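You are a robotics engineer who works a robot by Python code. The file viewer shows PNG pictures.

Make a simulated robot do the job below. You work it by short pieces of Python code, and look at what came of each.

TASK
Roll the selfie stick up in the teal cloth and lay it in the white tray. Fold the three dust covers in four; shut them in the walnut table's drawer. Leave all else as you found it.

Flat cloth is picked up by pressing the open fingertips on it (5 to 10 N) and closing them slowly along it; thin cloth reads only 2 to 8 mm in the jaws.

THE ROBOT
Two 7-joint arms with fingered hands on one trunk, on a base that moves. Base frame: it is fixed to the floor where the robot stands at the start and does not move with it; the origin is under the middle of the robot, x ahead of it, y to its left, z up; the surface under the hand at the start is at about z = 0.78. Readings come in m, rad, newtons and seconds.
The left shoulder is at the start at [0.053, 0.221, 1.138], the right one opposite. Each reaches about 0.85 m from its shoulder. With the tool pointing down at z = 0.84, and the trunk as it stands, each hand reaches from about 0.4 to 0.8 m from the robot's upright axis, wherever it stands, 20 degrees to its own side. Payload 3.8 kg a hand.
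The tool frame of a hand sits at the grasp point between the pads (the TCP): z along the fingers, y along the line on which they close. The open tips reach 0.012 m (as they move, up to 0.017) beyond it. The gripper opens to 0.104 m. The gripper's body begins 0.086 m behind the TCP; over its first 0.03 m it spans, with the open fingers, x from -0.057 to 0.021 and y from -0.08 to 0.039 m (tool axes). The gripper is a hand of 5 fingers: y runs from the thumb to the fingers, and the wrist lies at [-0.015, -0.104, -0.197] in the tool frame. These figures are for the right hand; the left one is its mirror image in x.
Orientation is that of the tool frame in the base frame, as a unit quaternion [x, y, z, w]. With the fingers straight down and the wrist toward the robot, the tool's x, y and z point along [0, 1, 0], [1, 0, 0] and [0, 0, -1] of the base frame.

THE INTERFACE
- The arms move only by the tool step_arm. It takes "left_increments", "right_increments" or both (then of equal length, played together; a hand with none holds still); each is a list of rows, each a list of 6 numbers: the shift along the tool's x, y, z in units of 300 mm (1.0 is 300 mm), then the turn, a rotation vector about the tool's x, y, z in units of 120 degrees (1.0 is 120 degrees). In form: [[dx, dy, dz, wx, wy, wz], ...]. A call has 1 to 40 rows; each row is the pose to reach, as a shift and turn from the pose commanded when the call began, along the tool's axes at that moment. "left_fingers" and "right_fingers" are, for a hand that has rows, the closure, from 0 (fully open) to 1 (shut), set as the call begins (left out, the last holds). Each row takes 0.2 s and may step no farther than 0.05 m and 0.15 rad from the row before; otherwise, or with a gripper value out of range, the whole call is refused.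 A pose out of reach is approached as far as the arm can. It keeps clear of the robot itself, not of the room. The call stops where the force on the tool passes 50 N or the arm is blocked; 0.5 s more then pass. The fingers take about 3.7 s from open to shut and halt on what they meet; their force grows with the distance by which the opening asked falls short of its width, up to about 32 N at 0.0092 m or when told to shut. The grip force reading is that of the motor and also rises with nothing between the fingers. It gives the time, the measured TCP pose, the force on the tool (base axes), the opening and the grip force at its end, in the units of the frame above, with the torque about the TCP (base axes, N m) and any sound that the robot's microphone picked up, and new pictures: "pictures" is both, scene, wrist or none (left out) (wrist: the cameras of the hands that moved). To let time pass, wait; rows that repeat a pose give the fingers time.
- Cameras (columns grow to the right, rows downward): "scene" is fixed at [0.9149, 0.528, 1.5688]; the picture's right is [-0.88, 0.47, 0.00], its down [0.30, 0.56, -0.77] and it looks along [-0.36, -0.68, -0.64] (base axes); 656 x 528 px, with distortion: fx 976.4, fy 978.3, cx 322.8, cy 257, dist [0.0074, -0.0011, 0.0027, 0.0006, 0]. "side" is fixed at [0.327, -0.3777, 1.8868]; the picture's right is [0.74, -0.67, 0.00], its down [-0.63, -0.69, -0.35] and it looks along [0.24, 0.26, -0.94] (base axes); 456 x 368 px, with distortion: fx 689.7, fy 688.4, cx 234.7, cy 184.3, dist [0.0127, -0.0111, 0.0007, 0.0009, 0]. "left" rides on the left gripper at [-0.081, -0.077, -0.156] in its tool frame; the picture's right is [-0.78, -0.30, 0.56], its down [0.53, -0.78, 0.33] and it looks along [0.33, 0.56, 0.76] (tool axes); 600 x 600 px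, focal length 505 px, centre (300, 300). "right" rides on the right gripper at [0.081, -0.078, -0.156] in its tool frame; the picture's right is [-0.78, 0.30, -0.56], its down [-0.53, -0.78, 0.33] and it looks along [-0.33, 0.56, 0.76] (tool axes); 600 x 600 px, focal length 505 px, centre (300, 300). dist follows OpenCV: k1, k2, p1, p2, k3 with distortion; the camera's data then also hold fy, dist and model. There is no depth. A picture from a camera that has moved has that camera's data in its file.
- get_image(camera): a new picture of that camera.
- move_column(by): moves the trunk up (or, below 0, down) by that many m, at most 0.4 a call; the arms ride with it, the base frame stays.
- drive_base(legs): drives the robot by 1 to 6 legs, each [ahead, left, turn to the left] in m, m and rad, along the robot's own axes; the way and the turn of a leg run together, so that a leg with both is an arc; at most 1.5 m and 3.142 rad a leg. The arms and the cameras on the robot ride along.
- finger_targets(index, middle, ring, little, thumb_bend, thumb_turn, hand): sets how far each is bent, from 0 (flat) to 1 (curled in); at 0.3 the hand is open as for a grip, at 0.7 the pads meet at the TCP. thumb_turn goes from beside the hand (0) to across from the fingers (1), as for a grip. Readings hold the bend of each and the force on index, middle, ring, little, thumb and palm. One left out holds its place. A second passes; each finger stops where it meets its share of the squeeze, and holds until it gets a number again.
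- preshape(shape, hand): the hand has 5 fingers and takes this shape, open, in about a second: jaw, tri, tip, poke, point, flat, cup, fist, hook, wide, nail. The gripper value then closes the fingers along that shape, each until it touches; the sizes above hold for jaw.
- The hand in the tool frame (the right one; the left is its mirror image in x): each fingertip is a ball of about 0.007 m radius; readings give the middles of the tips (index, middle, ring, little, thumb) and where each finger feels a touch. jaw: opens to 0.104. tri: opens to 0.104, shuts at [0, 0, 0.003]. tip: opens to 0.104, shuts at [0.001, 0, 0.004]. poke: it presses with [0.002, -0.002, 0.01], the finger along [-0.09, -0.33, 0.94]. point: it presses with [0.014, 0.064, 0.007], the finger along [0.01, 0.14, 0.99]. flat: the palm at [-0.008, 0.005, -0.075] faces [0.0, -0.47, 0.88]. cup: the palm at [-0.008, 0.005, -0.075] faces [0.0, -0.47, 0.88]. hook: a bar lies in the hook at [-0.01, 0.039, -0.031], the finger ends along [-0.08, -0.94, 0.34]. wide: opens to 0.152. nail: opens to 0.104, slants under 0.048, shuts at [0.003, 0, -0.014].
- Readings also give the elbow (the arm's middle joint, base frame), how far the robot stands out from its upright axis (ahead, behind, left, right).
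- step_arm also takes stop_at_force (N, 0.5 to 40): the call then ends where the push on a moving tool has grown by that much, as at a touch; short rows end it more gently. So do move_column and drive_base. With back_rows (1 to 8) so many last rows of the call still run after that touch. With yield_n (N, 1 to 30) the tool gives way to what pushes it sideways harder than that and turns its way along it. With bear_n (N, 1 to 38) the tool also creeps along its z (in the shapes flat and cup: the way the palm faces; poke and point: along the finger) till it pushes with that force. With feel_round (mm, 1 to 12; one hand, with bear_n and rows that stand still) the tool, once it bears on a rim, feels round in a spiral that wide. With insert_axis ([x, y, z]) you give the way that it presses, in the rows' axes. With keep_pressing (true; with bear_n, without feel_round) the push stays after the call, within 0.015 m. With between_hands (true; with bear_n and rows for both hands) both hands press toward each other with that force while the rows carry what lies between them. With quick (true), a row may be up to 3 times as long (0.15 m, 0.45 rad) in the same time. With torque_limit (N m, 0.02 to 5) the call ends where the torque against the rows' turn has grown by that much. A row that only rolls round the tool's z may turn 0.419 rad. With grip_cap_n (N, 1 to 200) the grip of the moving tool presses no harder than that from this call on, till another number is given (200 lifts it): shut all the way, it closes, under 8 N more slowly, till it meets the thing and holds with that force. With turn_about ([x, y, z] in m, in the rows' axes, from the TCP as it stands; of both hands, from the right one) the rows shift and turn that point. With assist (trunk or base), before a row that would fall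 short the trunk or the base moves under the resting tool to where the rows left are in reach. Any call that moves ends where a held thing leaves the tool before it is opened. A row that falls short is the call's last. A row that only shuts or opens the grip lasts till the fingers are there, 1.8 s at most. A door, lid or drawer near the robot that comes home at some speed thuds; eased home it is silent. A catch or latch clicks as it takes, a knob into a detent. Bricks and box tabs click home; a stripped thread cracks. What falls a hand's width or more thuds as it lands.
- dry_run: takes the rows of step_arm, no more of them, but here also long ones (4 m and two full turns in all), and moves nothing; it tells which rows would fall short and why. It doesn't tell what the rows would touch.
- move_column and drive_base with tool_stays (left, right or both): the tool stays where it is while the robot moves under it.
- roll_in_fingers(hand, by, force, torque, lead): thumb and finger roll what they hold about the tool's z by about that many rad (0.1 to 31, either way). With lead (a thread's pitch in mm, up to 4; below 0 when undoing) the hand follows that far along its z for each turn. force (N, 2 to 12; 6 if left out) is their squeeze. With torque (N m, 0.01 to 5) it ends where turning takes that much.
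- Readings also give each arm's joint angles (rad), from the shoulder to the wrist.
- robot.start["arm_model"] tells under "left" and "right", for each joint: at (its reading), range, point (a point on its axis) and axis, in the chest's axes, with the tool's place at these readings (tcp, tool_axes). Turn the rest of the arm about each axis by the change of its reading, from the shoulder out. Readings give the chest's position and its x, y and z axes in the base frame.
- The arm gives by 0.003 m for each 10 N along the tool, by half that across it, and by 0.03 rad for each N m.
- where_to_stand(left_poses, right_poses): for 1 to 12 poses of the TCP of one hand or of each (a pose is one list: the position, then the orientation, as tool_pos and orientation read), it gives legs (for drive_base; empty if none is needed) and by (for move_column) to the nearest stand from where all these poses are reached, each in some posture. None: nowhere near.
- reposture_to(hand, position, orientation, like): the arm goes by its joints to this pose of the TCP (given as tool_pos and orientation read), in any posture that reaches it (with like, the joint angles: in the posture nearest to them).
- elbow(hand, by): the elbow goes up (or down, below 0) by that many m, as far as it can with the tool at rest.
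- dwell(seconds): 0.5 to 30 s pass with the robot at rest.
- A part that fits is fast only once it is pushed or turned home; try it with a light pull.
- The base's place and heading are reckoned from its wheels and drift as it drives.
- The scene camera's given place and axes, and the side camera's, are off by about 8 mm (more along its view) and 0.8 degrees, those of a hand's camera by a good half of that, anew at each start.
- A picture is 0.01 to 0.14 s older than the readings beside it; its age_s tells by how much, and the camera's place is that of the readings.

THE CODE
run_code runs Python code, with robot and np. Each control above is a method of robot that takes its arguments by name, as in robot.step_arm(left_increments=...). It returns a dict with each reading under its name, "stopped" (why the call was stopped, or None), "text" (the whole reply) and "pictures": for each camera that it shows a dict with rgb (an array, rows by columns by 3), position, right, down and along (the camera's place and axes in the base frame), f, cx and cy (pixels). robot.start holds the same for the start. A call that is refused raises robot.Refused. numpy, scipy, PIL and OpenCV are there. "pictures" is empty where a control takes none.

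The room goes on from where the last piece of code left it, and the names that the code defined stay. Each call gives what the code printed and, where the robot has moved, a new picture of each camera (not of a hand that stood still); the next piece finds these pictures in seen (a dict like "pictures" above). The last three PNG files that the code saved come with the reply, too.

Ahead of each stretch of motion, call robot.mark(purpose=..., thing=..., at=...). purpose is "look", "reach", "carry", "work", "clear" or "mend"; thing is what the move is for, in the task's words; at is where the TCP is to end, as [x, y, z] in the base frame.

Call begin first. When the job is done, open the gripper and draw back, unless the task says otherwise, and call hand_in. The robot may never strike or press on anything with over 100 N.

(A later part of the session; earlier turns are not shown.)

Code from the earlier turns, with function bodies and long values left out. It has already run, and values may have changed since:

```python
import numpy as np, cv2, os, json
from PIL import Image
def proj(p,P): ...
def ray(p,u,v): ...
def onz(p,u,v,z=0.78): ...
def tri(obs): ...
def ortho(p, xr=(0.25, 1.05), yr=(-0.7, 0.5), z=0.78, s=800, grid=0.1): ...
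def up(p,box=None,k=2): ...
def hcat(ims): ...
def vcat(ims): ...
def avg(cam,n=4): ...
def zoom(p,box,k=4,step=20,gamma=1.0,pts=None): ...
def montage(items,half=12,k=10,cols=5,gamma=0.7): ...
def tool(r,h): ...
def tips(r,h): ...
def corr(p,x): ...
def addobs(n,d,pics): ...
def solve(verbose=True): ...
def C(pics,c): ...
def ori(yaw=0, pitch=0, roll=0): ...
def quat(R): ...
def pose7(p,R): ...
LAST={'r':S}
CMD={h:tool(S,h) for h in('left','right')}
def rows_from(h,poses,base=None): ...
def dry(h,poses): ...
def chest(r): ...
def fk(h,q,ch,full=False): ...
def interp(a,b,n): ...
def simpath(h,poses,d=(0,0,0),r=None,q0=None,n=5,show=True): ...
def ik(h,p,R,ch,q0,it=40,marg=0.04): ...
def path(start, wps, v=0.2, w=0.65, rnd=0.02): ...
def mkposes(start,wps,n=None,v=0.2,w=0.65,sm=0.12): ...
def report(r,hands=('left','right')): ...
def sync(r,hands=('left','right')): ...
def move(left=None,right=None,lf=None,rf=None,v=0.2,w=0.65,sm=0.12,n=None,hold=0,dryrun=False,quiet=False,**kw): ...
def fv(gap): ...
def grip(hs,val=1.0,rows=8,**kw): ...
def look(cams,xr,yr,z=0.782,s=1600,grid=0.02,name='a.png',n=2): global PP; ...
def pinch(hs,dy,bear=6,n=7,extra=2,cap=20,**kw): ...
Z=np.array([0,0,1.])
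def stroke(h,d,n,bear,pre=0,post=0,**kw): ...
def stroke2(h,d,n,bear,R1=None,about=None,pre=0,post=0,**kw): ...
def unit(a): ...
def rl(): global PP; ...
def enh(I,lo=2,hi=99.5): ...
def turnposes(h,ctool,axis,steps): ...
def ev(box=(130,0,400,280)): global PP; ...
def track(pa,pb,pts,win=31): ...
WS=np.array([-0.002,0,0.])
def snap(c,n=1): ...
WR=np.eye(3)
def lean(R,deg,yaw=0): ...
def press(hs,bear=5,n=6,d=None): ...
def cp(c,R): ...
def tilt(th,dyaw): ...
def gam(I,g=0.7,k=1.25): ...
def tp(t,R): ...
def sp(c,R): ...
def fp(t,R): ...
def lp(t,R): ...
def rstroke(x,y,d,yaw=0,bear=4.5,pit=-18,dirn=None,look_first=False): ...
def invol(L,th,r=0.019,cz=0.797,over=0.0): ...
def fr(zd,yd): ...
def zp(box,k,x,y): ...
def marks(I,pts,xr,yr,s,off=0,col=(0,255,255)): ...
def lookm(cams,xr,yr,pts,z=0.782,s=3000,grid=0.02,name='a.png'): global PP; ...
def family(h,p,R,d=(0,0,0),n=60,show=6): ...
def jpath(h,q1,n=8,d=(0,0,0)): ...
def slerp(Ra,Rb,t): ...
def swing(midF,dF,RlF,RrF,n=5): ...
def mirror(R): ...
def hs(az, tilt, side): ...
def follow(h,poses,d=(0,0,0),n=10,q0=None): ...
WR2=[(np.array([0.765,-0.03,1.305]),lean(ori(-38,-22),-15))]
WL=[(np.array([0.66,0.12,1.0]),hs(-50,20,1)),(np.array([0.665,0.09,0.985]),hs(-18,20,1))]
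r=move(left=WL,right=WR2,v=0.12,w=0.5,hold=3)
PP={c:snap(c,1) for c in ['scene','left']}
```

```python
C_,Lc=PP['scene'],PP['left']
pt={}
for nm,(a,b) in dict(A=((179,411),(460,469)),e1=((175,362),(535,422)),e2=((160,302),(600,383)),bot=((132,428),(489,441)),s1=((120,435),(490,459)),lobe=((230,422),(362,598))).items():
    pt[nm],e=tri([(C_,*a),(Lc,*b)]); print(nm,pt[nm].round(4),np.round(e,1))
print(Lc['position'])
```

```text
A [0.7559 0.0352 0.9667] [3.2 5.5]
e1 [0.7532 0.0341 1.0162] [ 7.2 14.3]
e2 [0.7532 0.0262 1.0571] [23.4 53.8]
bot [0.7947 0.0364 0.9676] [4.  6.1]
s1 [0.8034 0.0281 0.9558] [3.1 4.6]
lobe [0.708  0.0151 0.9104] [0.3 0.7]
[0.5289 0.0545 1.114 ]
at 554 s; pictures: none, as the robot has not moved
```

```python
RG=hs(-28,10,1); G=np.array([0.776,0.036,0.989])
W=[(G+np.array([-0.055,0.006,0.002]),RG)]
r=move(left=W+[(G,RG)],dryrun=True)
if 'every row is in reach' in r['text']:
    r=move(left=W,lf=fv(0.028),v=0.1,hold=2); print(tips(r,'left'))
    PP={c:snap(c,1) for c in ['scene','left']}
    hcat([zoom(PP['scene'],(70,260,290,470),k=3.6,step=20,gamma=0.75,pts=[proj(PP['scene'],x) for x in (pt['A'],G)]),zoom(PP['left'],(220,260,520,560),k=2.6,step=20,gamma=0.6,pts=[proj(PP['left'],x) for x in (pt['A'],G,pt['bot'])])]).save('g.png')
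```

```text
6 rows; every row is in reach
left 
t=555.3 stopped: None []
  left [0.7212 0.0426 0.9931] ypr [ 62.1  -0.2 -80.3] F [0.3, 0.1, -0.2] gap 0.0293 grip 0.1 ff [0.0, 0.0, 0.0, 0.1, 0.0, 0.1] q [ 0.1   0.2  -0.69  1.96 -1.02 -1.01  2.59] elb [0.26 0.26 0.95]
[[0.7367 0.0587 1.0007]
 [0.7335 0.0601 0.9837]
 [0.6659 0.0644 0.9782]
 [0.6577 0.0673 0.9677]
 [0.7139 0.0211 0.9928]]
at 555 s; pictures: scene, left, side, g.png
```

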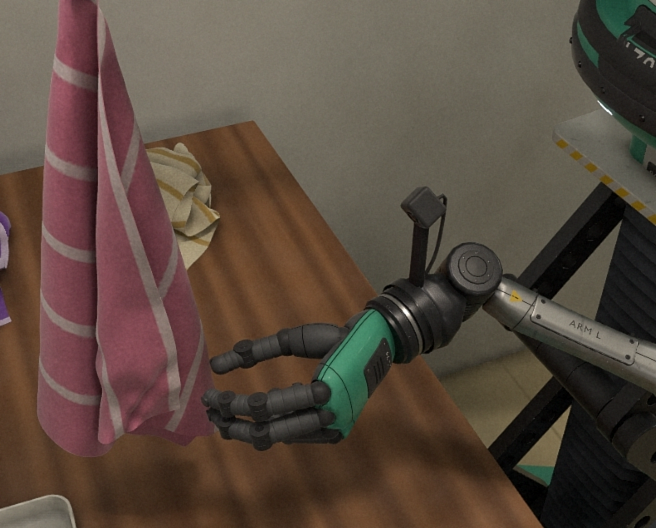

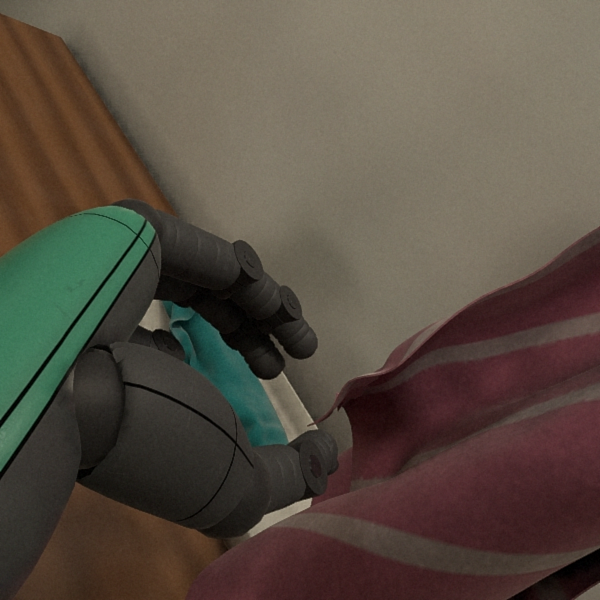

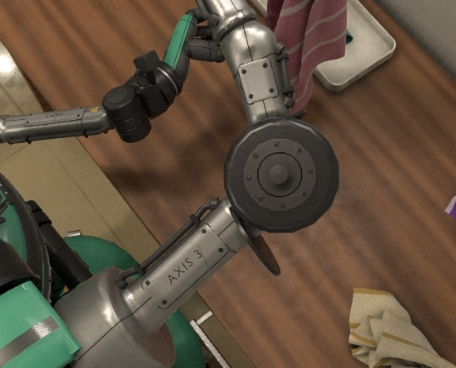

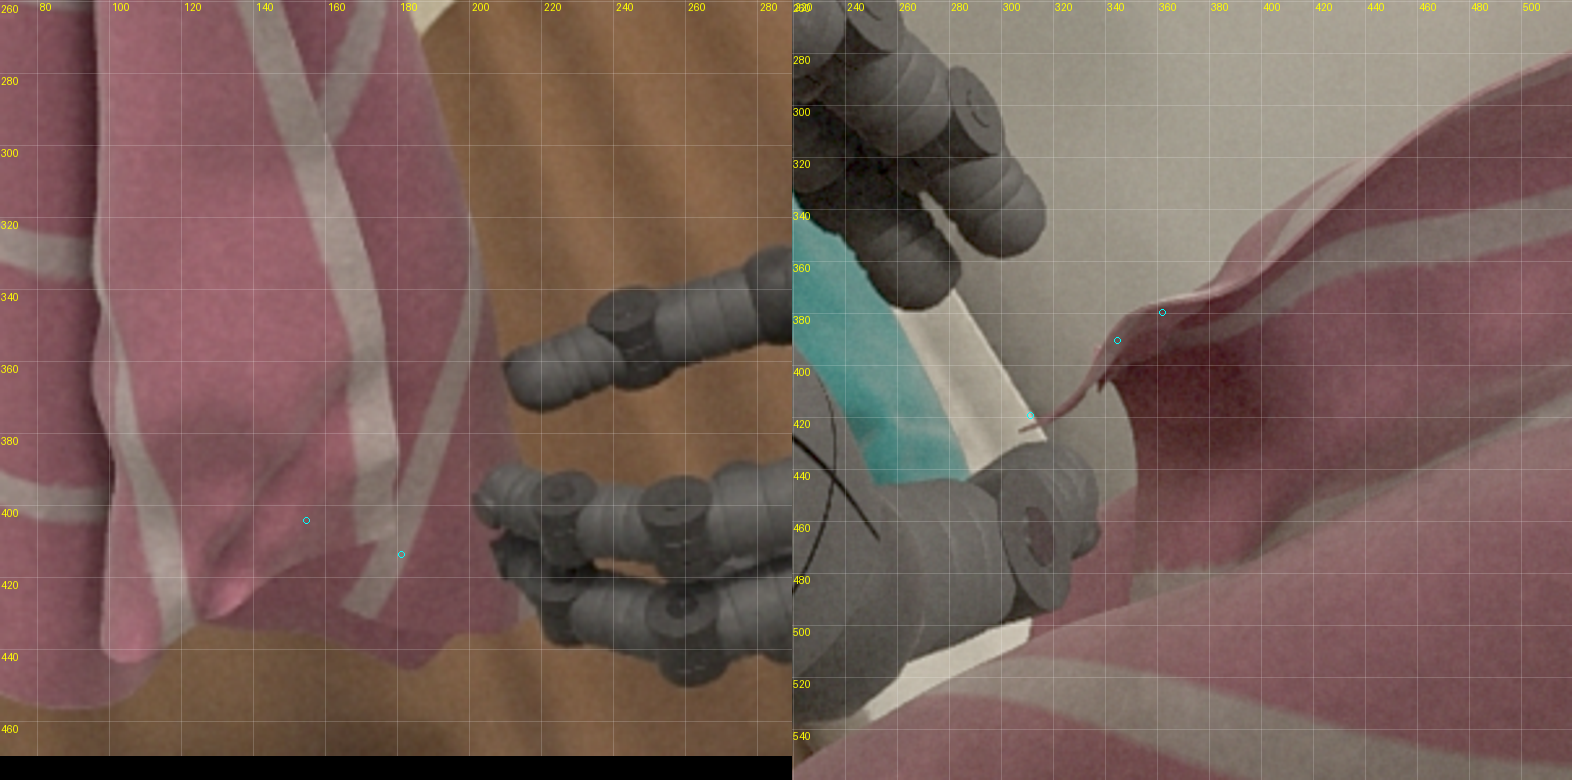

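```python
r=move(left=[(np.array([0.742,0.036,0.989]),RG),(np.array([0.774,0.035,0.988]),RG)],v=0.06,quiet=True)
im1=hcat([gam(Image.fromarray(snap('left')['rgb'])),Image.fromarray(snap('scene')['rgb'])])
r=grip(['left'],1.0,rows=5,grip_cap_n=20)
print(tips(r,'left'))
im1.save('g.png')
```

```text
t=560.5 stopped: None []
  left [0.7736 0.0356 0.9896] ypr [ 62.2  -0.2 -80.1] F [0.5, 0.0, 0.0] gap 0.0 grip 20.0 ff [0.0, 0.0, 0.1, 0.0, 0.0, 0.0] q [ 0.24  0.13 -0.66  1.78 -0.98 -0.96  2.6 ] elb [0.3  0.24 0.95]
[[0.778  0.0353 0.9925]
 [0.7777 0.0359 0.9807]
 [0.7103 0.0624 0.9764]
 [0.7046 0.0658 0.9655]
 [0.7733 0.0255 0.9879]]
at 561 s; pictures: scene, left, side, g.png
```

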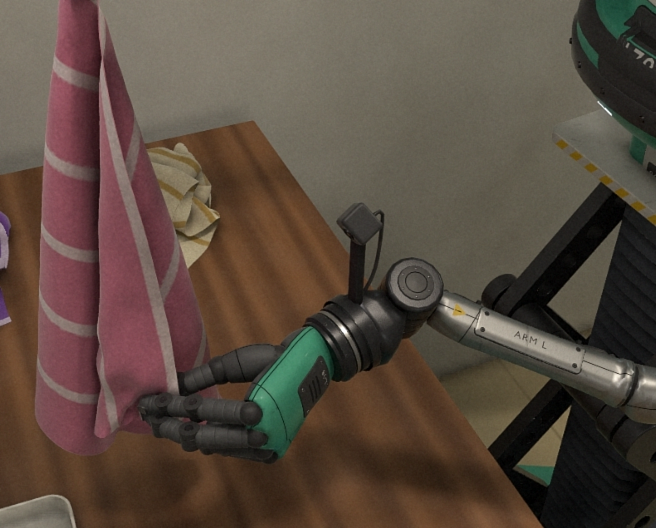

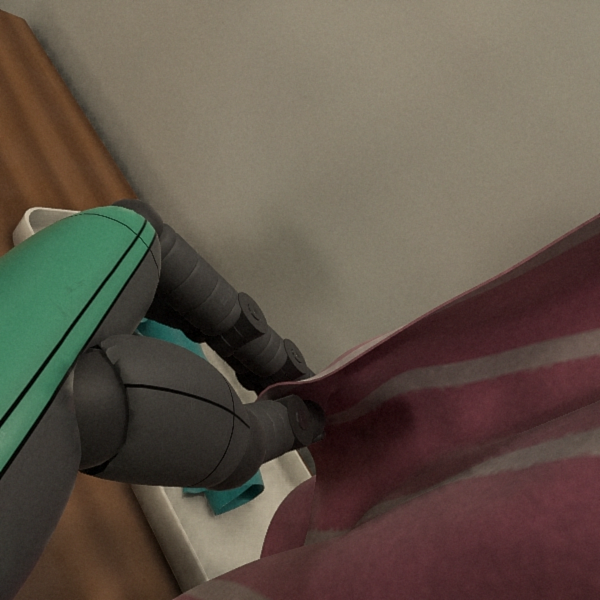

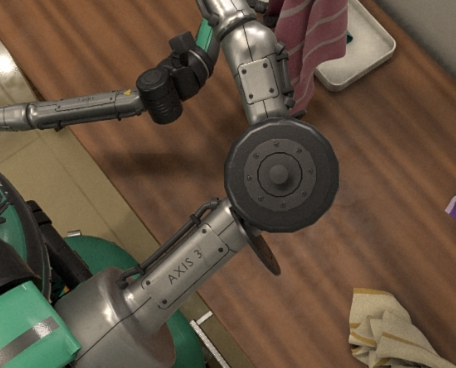

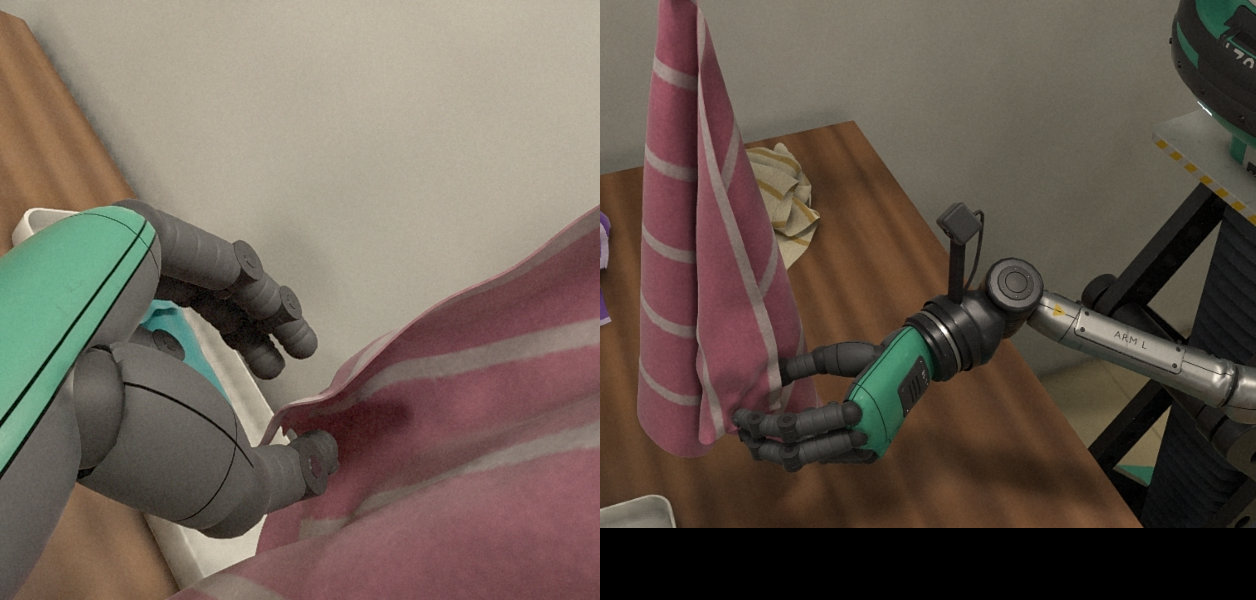

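```python
WL,WR2=swing((0.76,0.17,1.17),(0.02,0.322,0),ori(-10,-40),ori(5,-40),n=6)
r=move(left=WL,right=WR2,dryrun=True)
print(follow('left',WL,n=3)[:3],follow('right',WR2,n=3)[:3])
if 'every row is in reach' in r['text']:
    robot.mark(purpose="work",thing="pink dust cover",at=[0.77,0.33,1.17])
    r=move(left=WL,right=WR2,v=0.16,w=0.6,hold=1)
```

```text
14 rows; every row is in reach
left 
(array([ 0.6242,  1.4833, -0.4658,  2.0213,  0.8045, -0.473 ,  0.76  ]), np.float64(0.00012690177086913595), np.float64(0.4920048101283343)) (array([ 1.8678,  0.5318, -1.7368,  2.0294,  0.3695, -1.3559,  1.6555]), np.float64(0.00012796642481819608), np.float64(0.48389895889992207))
t=564.2 stopped: None []
  left [0.7677 0.3316 1.172 ] ypr [ -9.6 -40.2  -0.1] F [0.3, -1.3, -0.2] gap 0.0 grip 20.1 ff [0.0, 0.1, 0.1, 0.1, 0.0, 0.1] q [ 0.75  1.52 -0.61  2.03  0.77 -0.46  0.82] elb [0.27 0.51 1.23]
  right [0.749  0.0091 1.1711] ypr [  5.1 -40.2  -0.1] F [1.1, 1.1, 0.0] gap 0.0 grip 20.2 ff [0.0, 0.0, 0.0, 0.1, 0.0, 0.0] q [ 1.76  0.55 -1.63  2.03  0.32 -1.39  1.57] elb [ 0.48 -0.35  1.26]
at 564 s; pictures: scene, right, left, side
```

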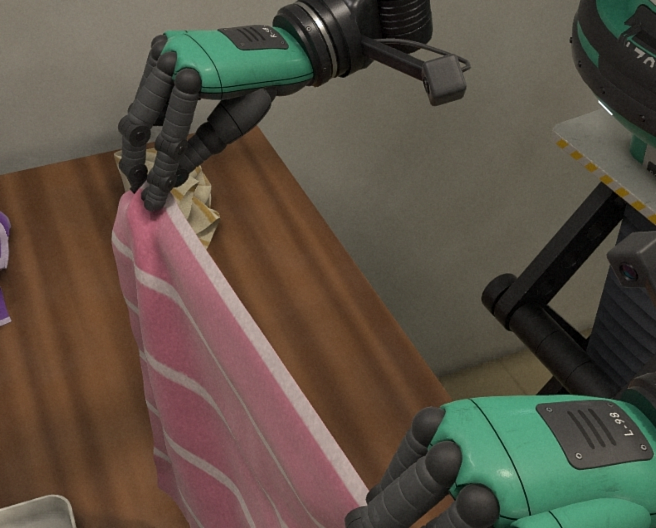

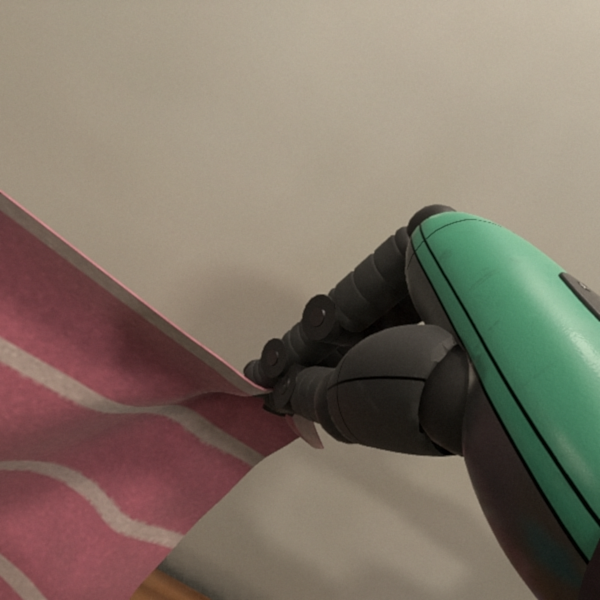

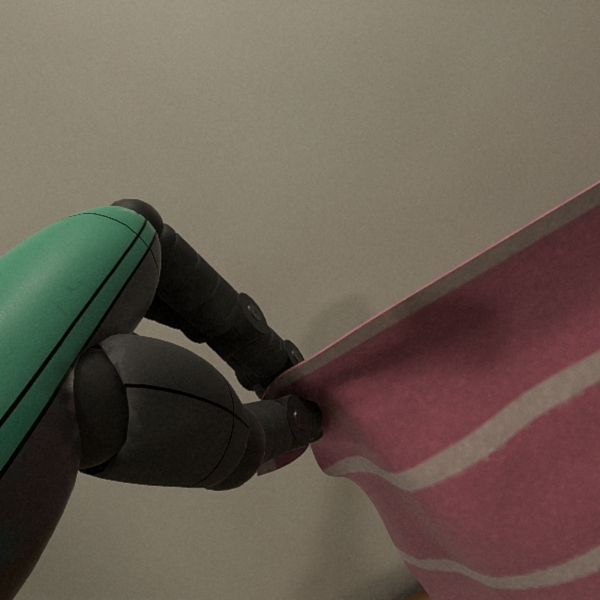

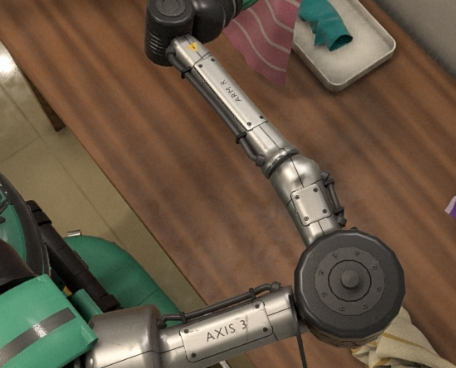

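```python
r=robot.drive_base(legs=[[-0.20,0.0,0.0]]); LAST['r']=r; sync(r); report(r); print([l for l in r['text'].split('\n') if 'base' in l][:3]); print(r['chest position'])
```

```text
t=568.2 stopped: None []
  left [0.5704 0.3336 1.1717] ypr [ -9.5 -40.3  -0.1] F [0.2, -1.1, -0.1] gap 0.0 grip 19.6 ff [0.1, 0.0, 0.1, 0.0, 0.0, 0.0] q [ 0.75  1.52 -0.61  2.03  0.77 -0.46  0.83] elb [0.07 0.51 1.22]
  right [0.5522 0.0112 1.1712] ypr [  5.3 -40.1  -0. ] F [1.6, 1.1, 0.4] gap 0.0 grip 19.5 ff [0.0, 0.1, 0.0, 0.1, 0.0, 0.0] q [ 1.76  0.55 -1.63  2.03  0.32 -1.39  1.57] elb [ 0.29 -0.35  1.27]
[]
[-0.013, 0.0014, 1.2364]
at 569 s; pictures: scene, right, left, side
```

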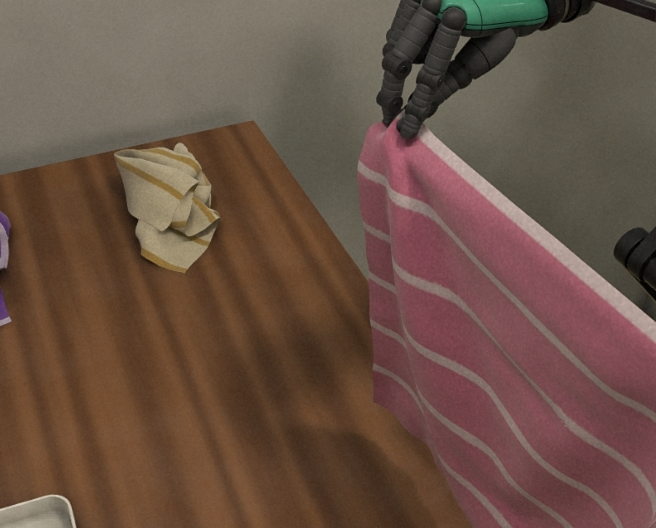

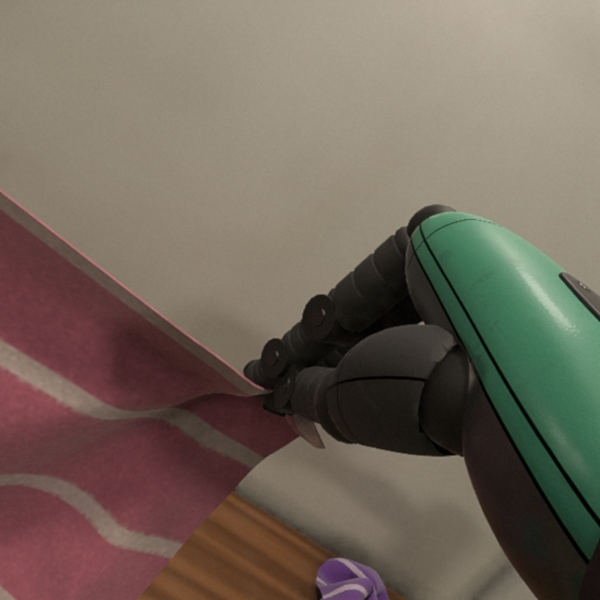

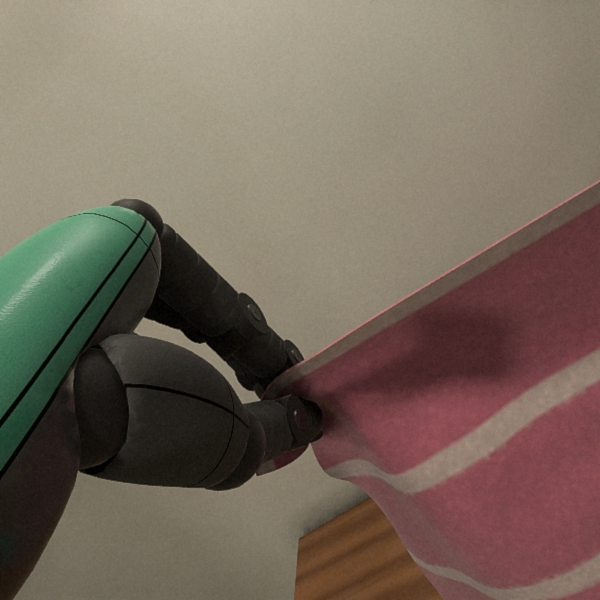

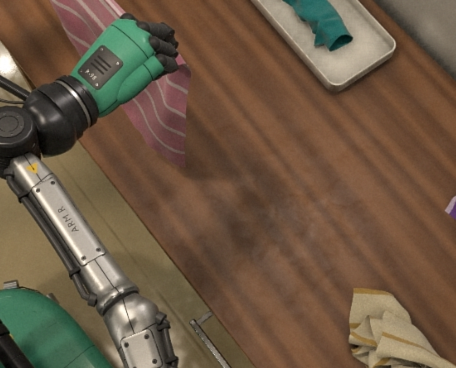

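```python
PP={c:snap(c,2) for c in ['scene','side']}
Cc,e=tri([(PP['scene'],374,402),(PP['side'],186,166)]); print(Cc,e,CMD['right'][0]-Cc)
def two(mids,w=0.322,yaw=-3.4,yl=-10,yr=5):
    WL=[];WR_=[];a=unit(90+yaw)
    for m in mids:
        p=np.array(m[:3],float); v=m[4:5]
        WL.append((p+a*w/2,ori(yl,m[3]))+tuple(v)); WR_.append((p-a*w/2,ori(yr,m[3]))+tuple(v))
    return WL,WR_
yc=0.19
WL,WR2=two([(0.525,0.18,1.15,-40),(0.555,0.185,1.125,-35),(0.66,yc,1.045,-25),(0.78,yc,0.945,-20)])
r=move(left=WL,right=WR2,dryrun=True)
print(r['text'][:900])
for dz in (0,-0.09): print(follow('left',WL,n=3,d=(0,0,dz))[:3],follow('right',WR2,n=3,d=(0,0,dz))[:3])
```

```text
[ 0.5503 -0.0067  0.8339] [1.8174071266175924, 1.09082546315001] [0.0019 0.0179 0.3373]
12 rows; left hand would fall short: row 11, 12 (row 11: the arm is stretched; short by 0.016 m and 0.017 rad; the last pose is in reach with the trunk moved by -0.05 m; with assist the robot looks for a place from which the rows are in reach)
right hand would fall short: row 11, 12 (row 11: the arm is stretched; short by 0.01 m and 0.0 rad; the last pose is in reach with the trunk moved by -0.15 m; with assist the robot looks for a place from which the rows are in reach)
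left 
left hand would fall short: row 11, 12 (row 11: the arm is stretched; short by 0.016 m and 0.017 rad; the last pose is in reach with the trunk moved by -0.05 m; with assist the robot looks for a place from which the rows are in reach)
right hand would fall short: row 11, 12 (row 11: the arm is stretched; short by 0.01 m and 0.0 rad; the last pose is in reach with the trunk moved by -0.15 m; with assist the robot looks for a place from which the rows are in reach)
left fingertips at the last pose, as now bent (base frame): [[0.792, 0.347, 0.941], [0.794, 0.359, 0.94], [0.767, 0.38, 1.005], [0.767, 0.393, 1.009], [0.784, 0.354, 0.938]]
right fingertips at the last pose, as now bent (base frame): [[0.771, 0.04, 0.943], [0.773, 0.02, 0.942], [0.747, 0.002, 1.005], [0.745, -0.01, 1.009], [0.771, 0.03, 0.942]]
(array([ 1.2713,  0.3741, -0.7108,  0.3   ,  1.3572, -0.5175, -0.6886]), np.float64(0.022892495038789467), np.float64(0.26509008117331667)) (array([ 1.3793, -0.1941, -1.5206,  0.3   ,  0.6495, -0.5124,  0.916 ]), np.float64(0.01739234934332759), np.float64(0.207311159552843))
(array([ 1.4181,  0.3807, -0.6795,  0.3   ,  1.2174, -0.6757, -0.5798]), np.float64(0.006879185589540039), np.float64(0.26509)) (array([ 1.5308, -0.2046, -1.4892,  0.3   ,  0.8448, -0.6414,  0.7366]), np.float64(0.0011286806891433632), np.float64(0.19679150546481627))
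at 572 s; pictures: scene, side
```

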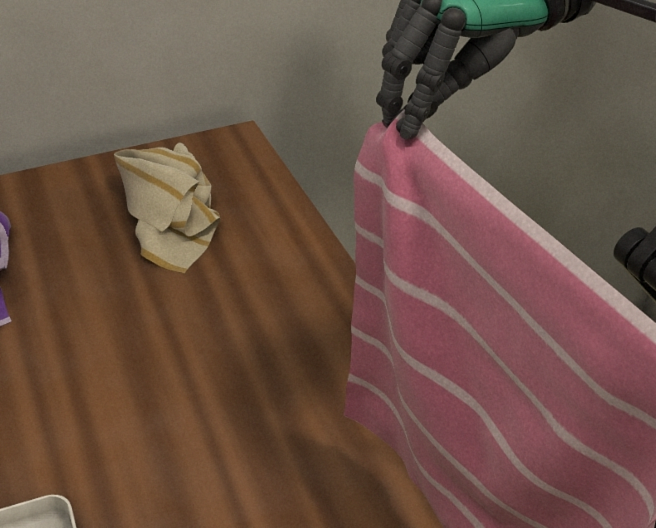

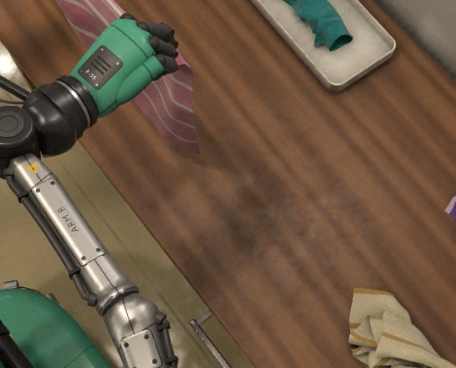

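```python
WL,WR2=two([(0.535,0.18,1.145,-40),(0.565,0.183,1.115,-38),(0.67,yc,1.035,-36),(0.775,yc,0.94,-36)])
r=move(left=WL,right=WR2,dryrun=True)
if 'every row is in reach' in r['text']:
    robot.mark(purpose="work",thing="pink dust cover",at=[0.785,0.35,0.94])
    r=move(left=WL,right=WR2,v=0.14)
    look(['side','scene'],(0.42,0.86),(-0.06,0.44),z=0.783,s=1400,grid=0.05,name='g.png')
```

```text
11 rows; every row is in reach
left 
t=575.5 stopped: None []
  left [0.785  0.3505 0.9386] ypr [ -9.9 -35.9  -0. ] F [0.4, -1.5, -0.1] gap 0.0 grip 20.1 ff [0.1, 0.0, 0.0, 0.0, 0.0, 0.1] q [ 1.15  0.39 -0.6   0.33  2.   -0.37 -1.37] elb [0.28 0.32 1.13]
  right [0.7654 0.0299 0.9399] ypr [  5.  -36.1   0.2] F [1.2, 1.2, 0.2] gap 0.0 grip 19.6 ff [0.0, 0.0, 0.0, 0.0, 0.0, 0.0] q [ 1.34 -0.09 -1.76  0.53  0.01 -0.53  1.73] elb [ 0.3  -0.17  1.15]
at 576 s; pictures: scene, right, left, side, g.png
```

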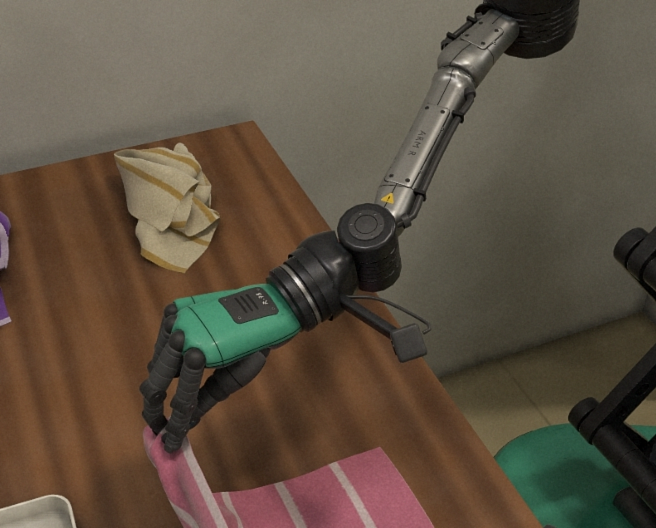

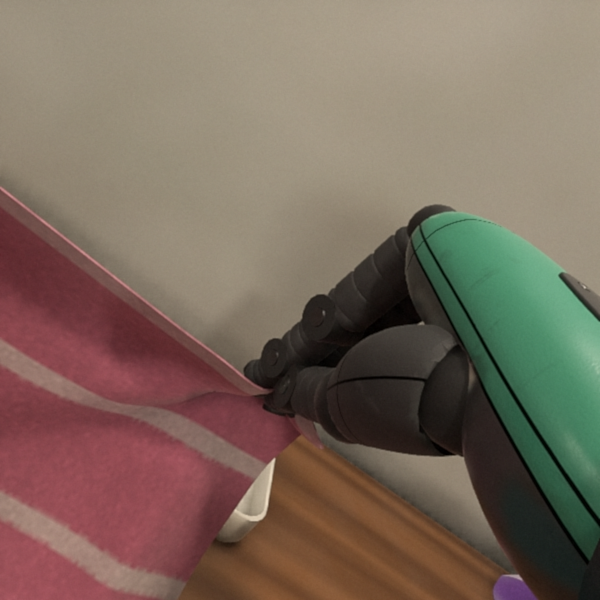

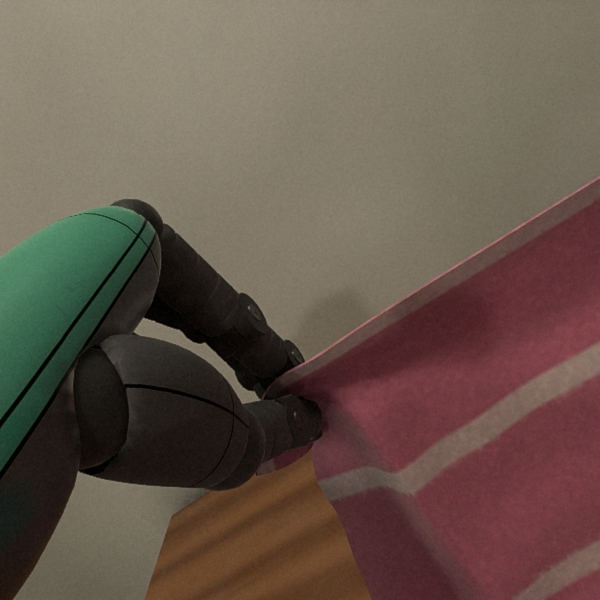

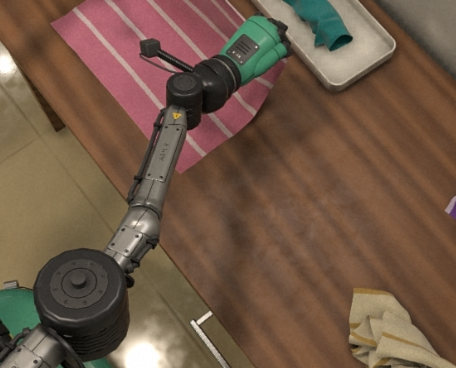

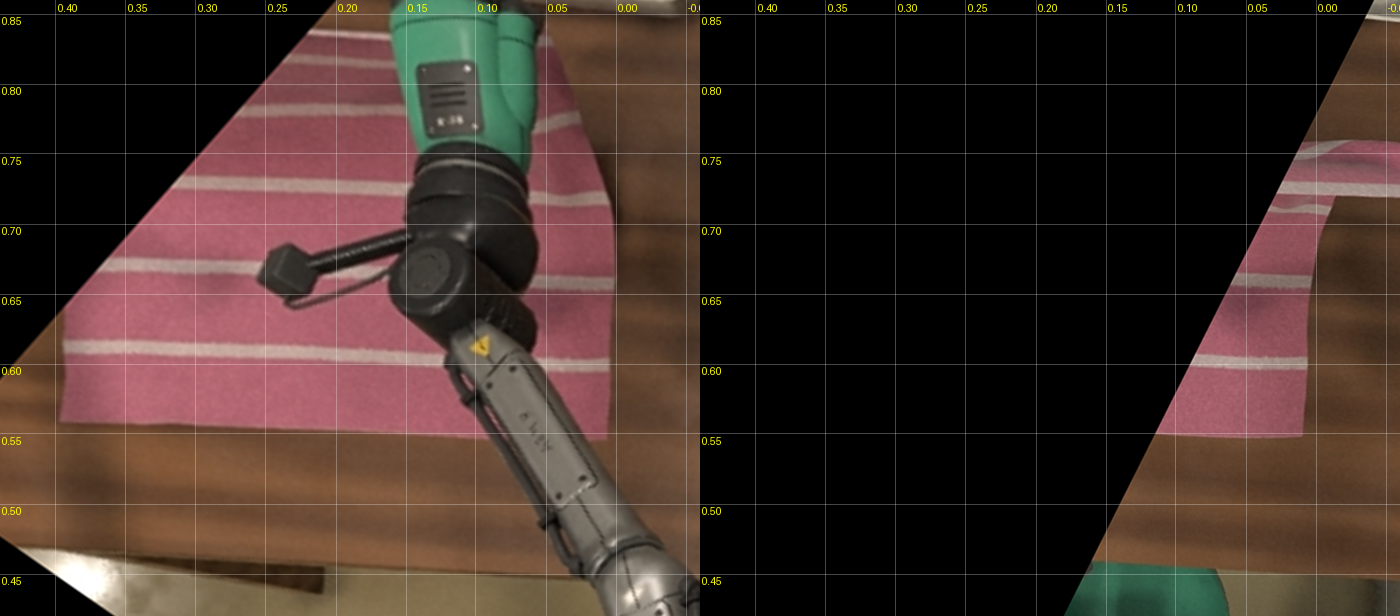

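```python
T=tips(LAST['r'],'right')
hcat([zoom(PP['scene'],(120,380,230,490),k=6,step=10,gamma=0.6,pts=[proj(PP['scene'],T[i]) for i in (0,1,4)]),zoom(PP['side'],(230,0,310,80),k=8,step=10,gamma=0.6,pts=[proj(PP['side'],T[i]) for i in (0,1,4)])]).save('g.png')
print(WS,WR)
WL,WR2=two([(0.70,0.198,0.932,-38),(0.62,0.202,0.872,-38),(0.583,0.202,0.825,-38,0.08)],yaw=-2)
r=move(left=WL,right=WR2,dryrun=True)
```

```text
[-0.002  0.     0.   ] [[1. 0. 0.]
 [0. 1. 0.]
 [0. 0. 1.]]
11 rows; every row is in reach
left
at 576 s; pictures: scene, side, g.png
```

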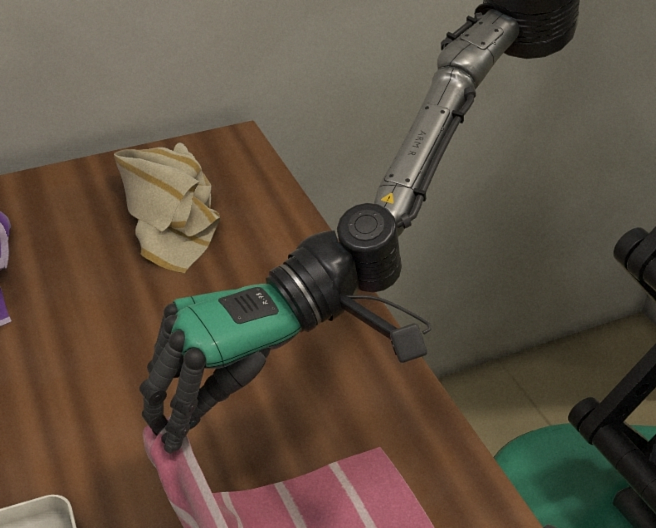

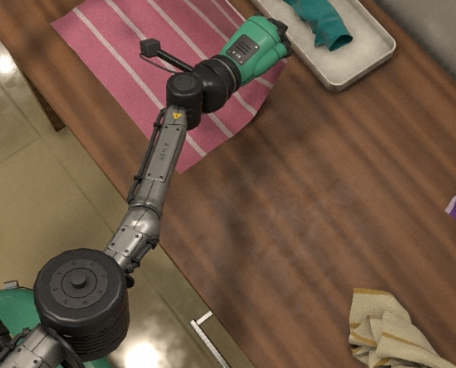

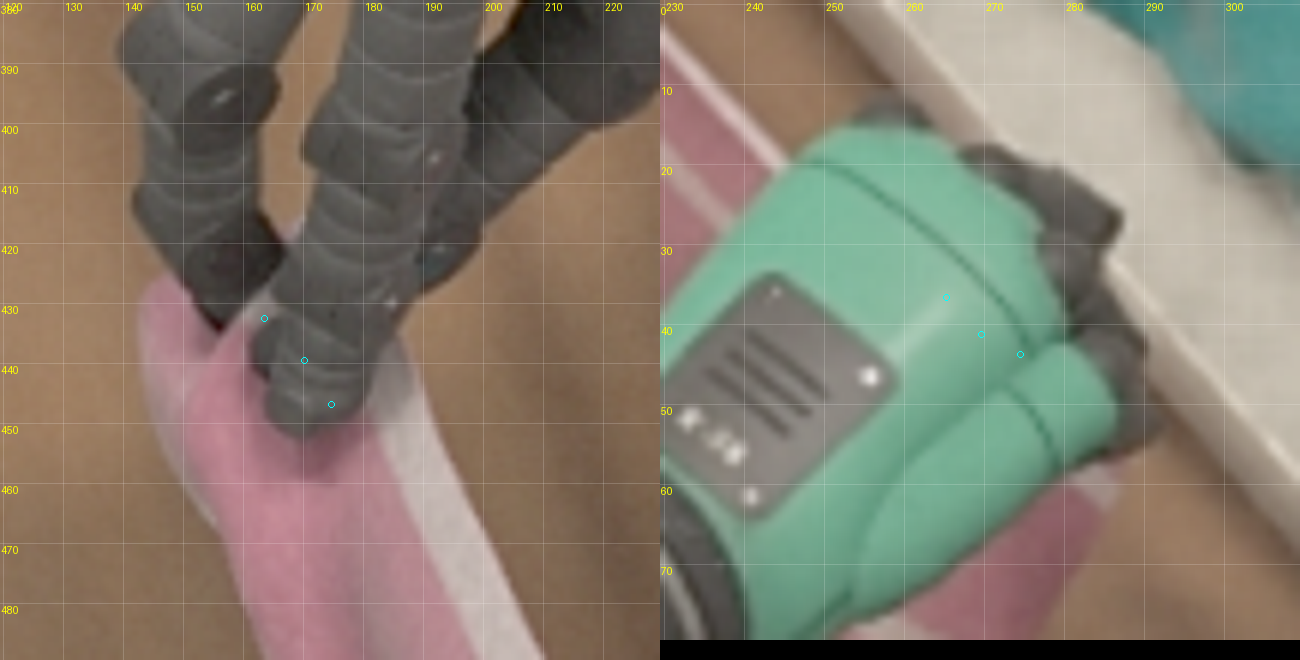

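```python
robot.mark(purpose="work",thing="pink dust cover",at=[0.58,0.363,0.80])
r=move(left=WL,right=WR2,v=0.14)
look(['side','scene'],(0.46,0.80),(-0.06,0.44),z=0.785,s=1400,grid=0.05,name='g.png')
```

```text
t=578.4 stopped: None []
  left [0.5888 0.3631 0.8246] ypr [ -9.9 -38.   -0.3] F [0.3, -1.2, 0.1] gap 0.0 grip 20.3 ff [0.0, 0.1, 0.0, 0.0, 0.0, 0.0] q [ 0.6   1.07 -1.13  1.36  1.57  0.32 -0.32] elb [0.12 0.47 1.1 ]
  right [0.5775 0.0414 0.8249] ypr [  4.6 -37.9   0.2] F [1.1, 0.7, 0.1] gap 0.0 grip 20.0 ff [0.0, 0.1, 0.0, 0.0, 0.0, 0.0] q [ 1.1   0.22 -1.86  1.33 -0.38 -1.14  1.99] elb [ 0.27 -0.26  1.08]
at 578 s; pictures: scene, right, left, side, g.png
```

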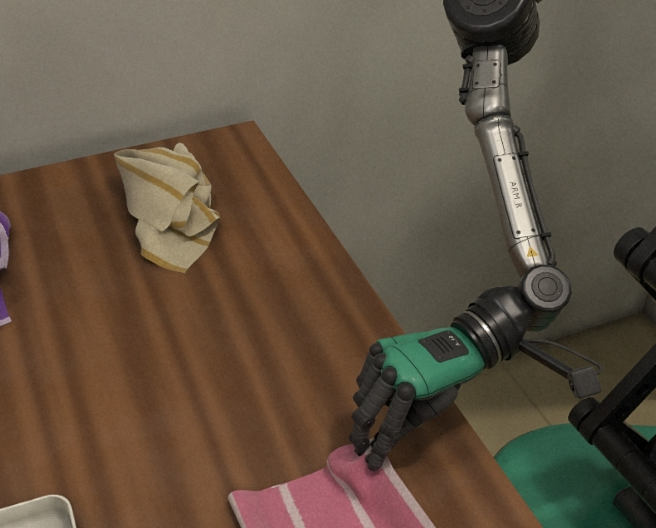

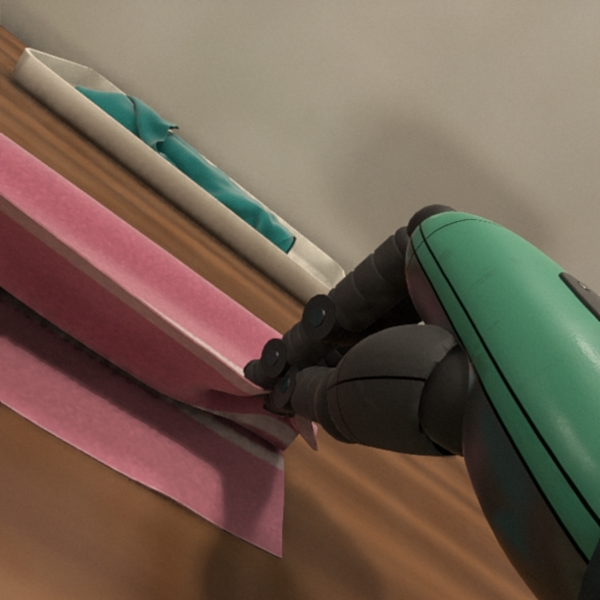

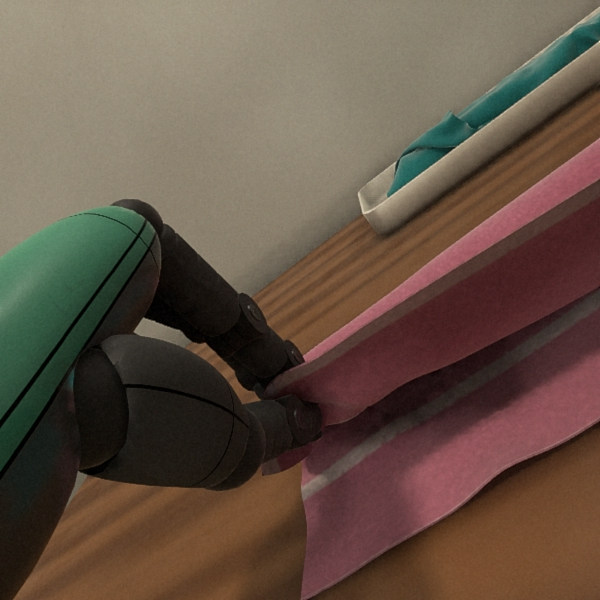

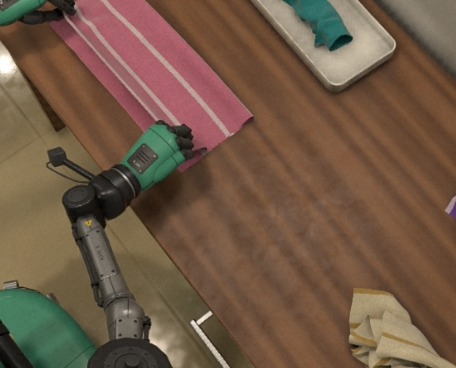

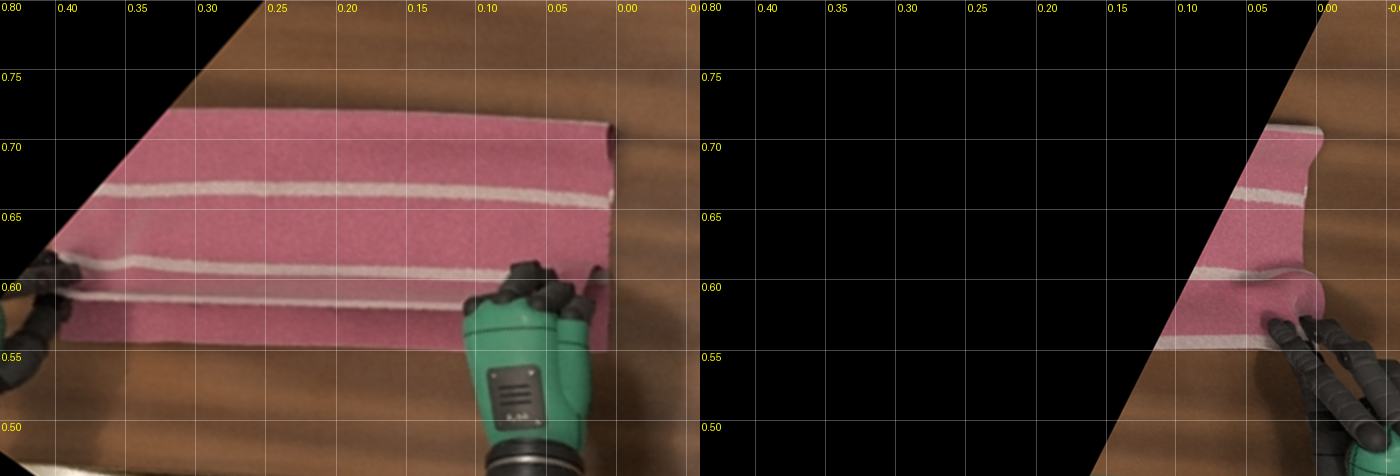

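```python
WL,WR2=two([(0.570,0.202,0.803,-38)],yaw=-2)
WL[0]=(WL[0][0]-Z*0.004,WL[0][1])
r=move(left=WL,right=WR2,v=0.05,quiet=True)
robot.mark(purpose="clear",thing="pink dust cover",at=[0.51,0.37,0.85])
r=grip(['left','right'],fv(0.022),rows=4)
pl,Rl=CMD['left'];pr,Rr_=CMD['right']
r=move(left=[(pl+np.array([-0.04,0.004,0.003]),Rl,0.07),(pl+np.array([-0.07,0.0,0.07]),ori(-15,-25))],right=[(pr+np.array([-0.04,-0.004,0.003]),Rr_,0.07),(pr+np.array([-0.08,-0.04,0.07]),ori(0,-20))],v=0.14)
look(['side','scene'],(0.46,0.80),(-0.06,0.44),z=0.785,s=1400,grid=0.05,name='g.png')
```

```text
t=581.4 stopped: None []
  left [0.5759 0.3631 0.7991] ypr [ -9.9 -38.   -0.3] F [0.6, -0.1, 0.5] gap 0.0223 grip 0.1 ff [0.0, 0.0, 0.0, 0.1, 0.1, 0.1] q [ 0.57  1.05 -1.16  1.32  1.49  0.38 -0.25] elb [0.12 0.46 1.09]
  right [0.5648 0.0413 0.8032] ypr [  4.6 -37.8   0.1] F [0.8, 0.1, 0.6] gap 0.0232 grip 0.0 ff [0.0, 0.1, 0.0, 0.0, 0.0, 0.0] q [ 1.05  0.21 -1.87  1.3  -0.42 -1.14  2.02] elb [ 0.27 -0.25  1.07]
t=583.5 stopped: None []
  left [0.5051 0.363  0.869 ] ypr [-14.9 -24.8   0. ] F [0.3, 0.0, 0.1] gap 0.0223 grip 0.0 ff [0.0, 0.1, 0.1, 0.0, 0.1, 0.0] q [ 0.7   1.44 -1.26  1.79  2.45  0.15 -1.07] elb [0.08 0.51 1.19]
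  right [0.4848 0.0014 0.8733] ypr [  0.1 -20.   -0.1] F [0.8, 0.4, 0.2] gap 0.0232 grip 0.1 ff [0.0, 0.0, 0.1, 0.0, 0.0, 0.0] q [ 1.18  0.48 -1.74  1.88  0.04 -1.39  1.72] elb [ 0.27 -0.33  1.11]
at 583 s; pictures: scene, right, left, side, g.png
```

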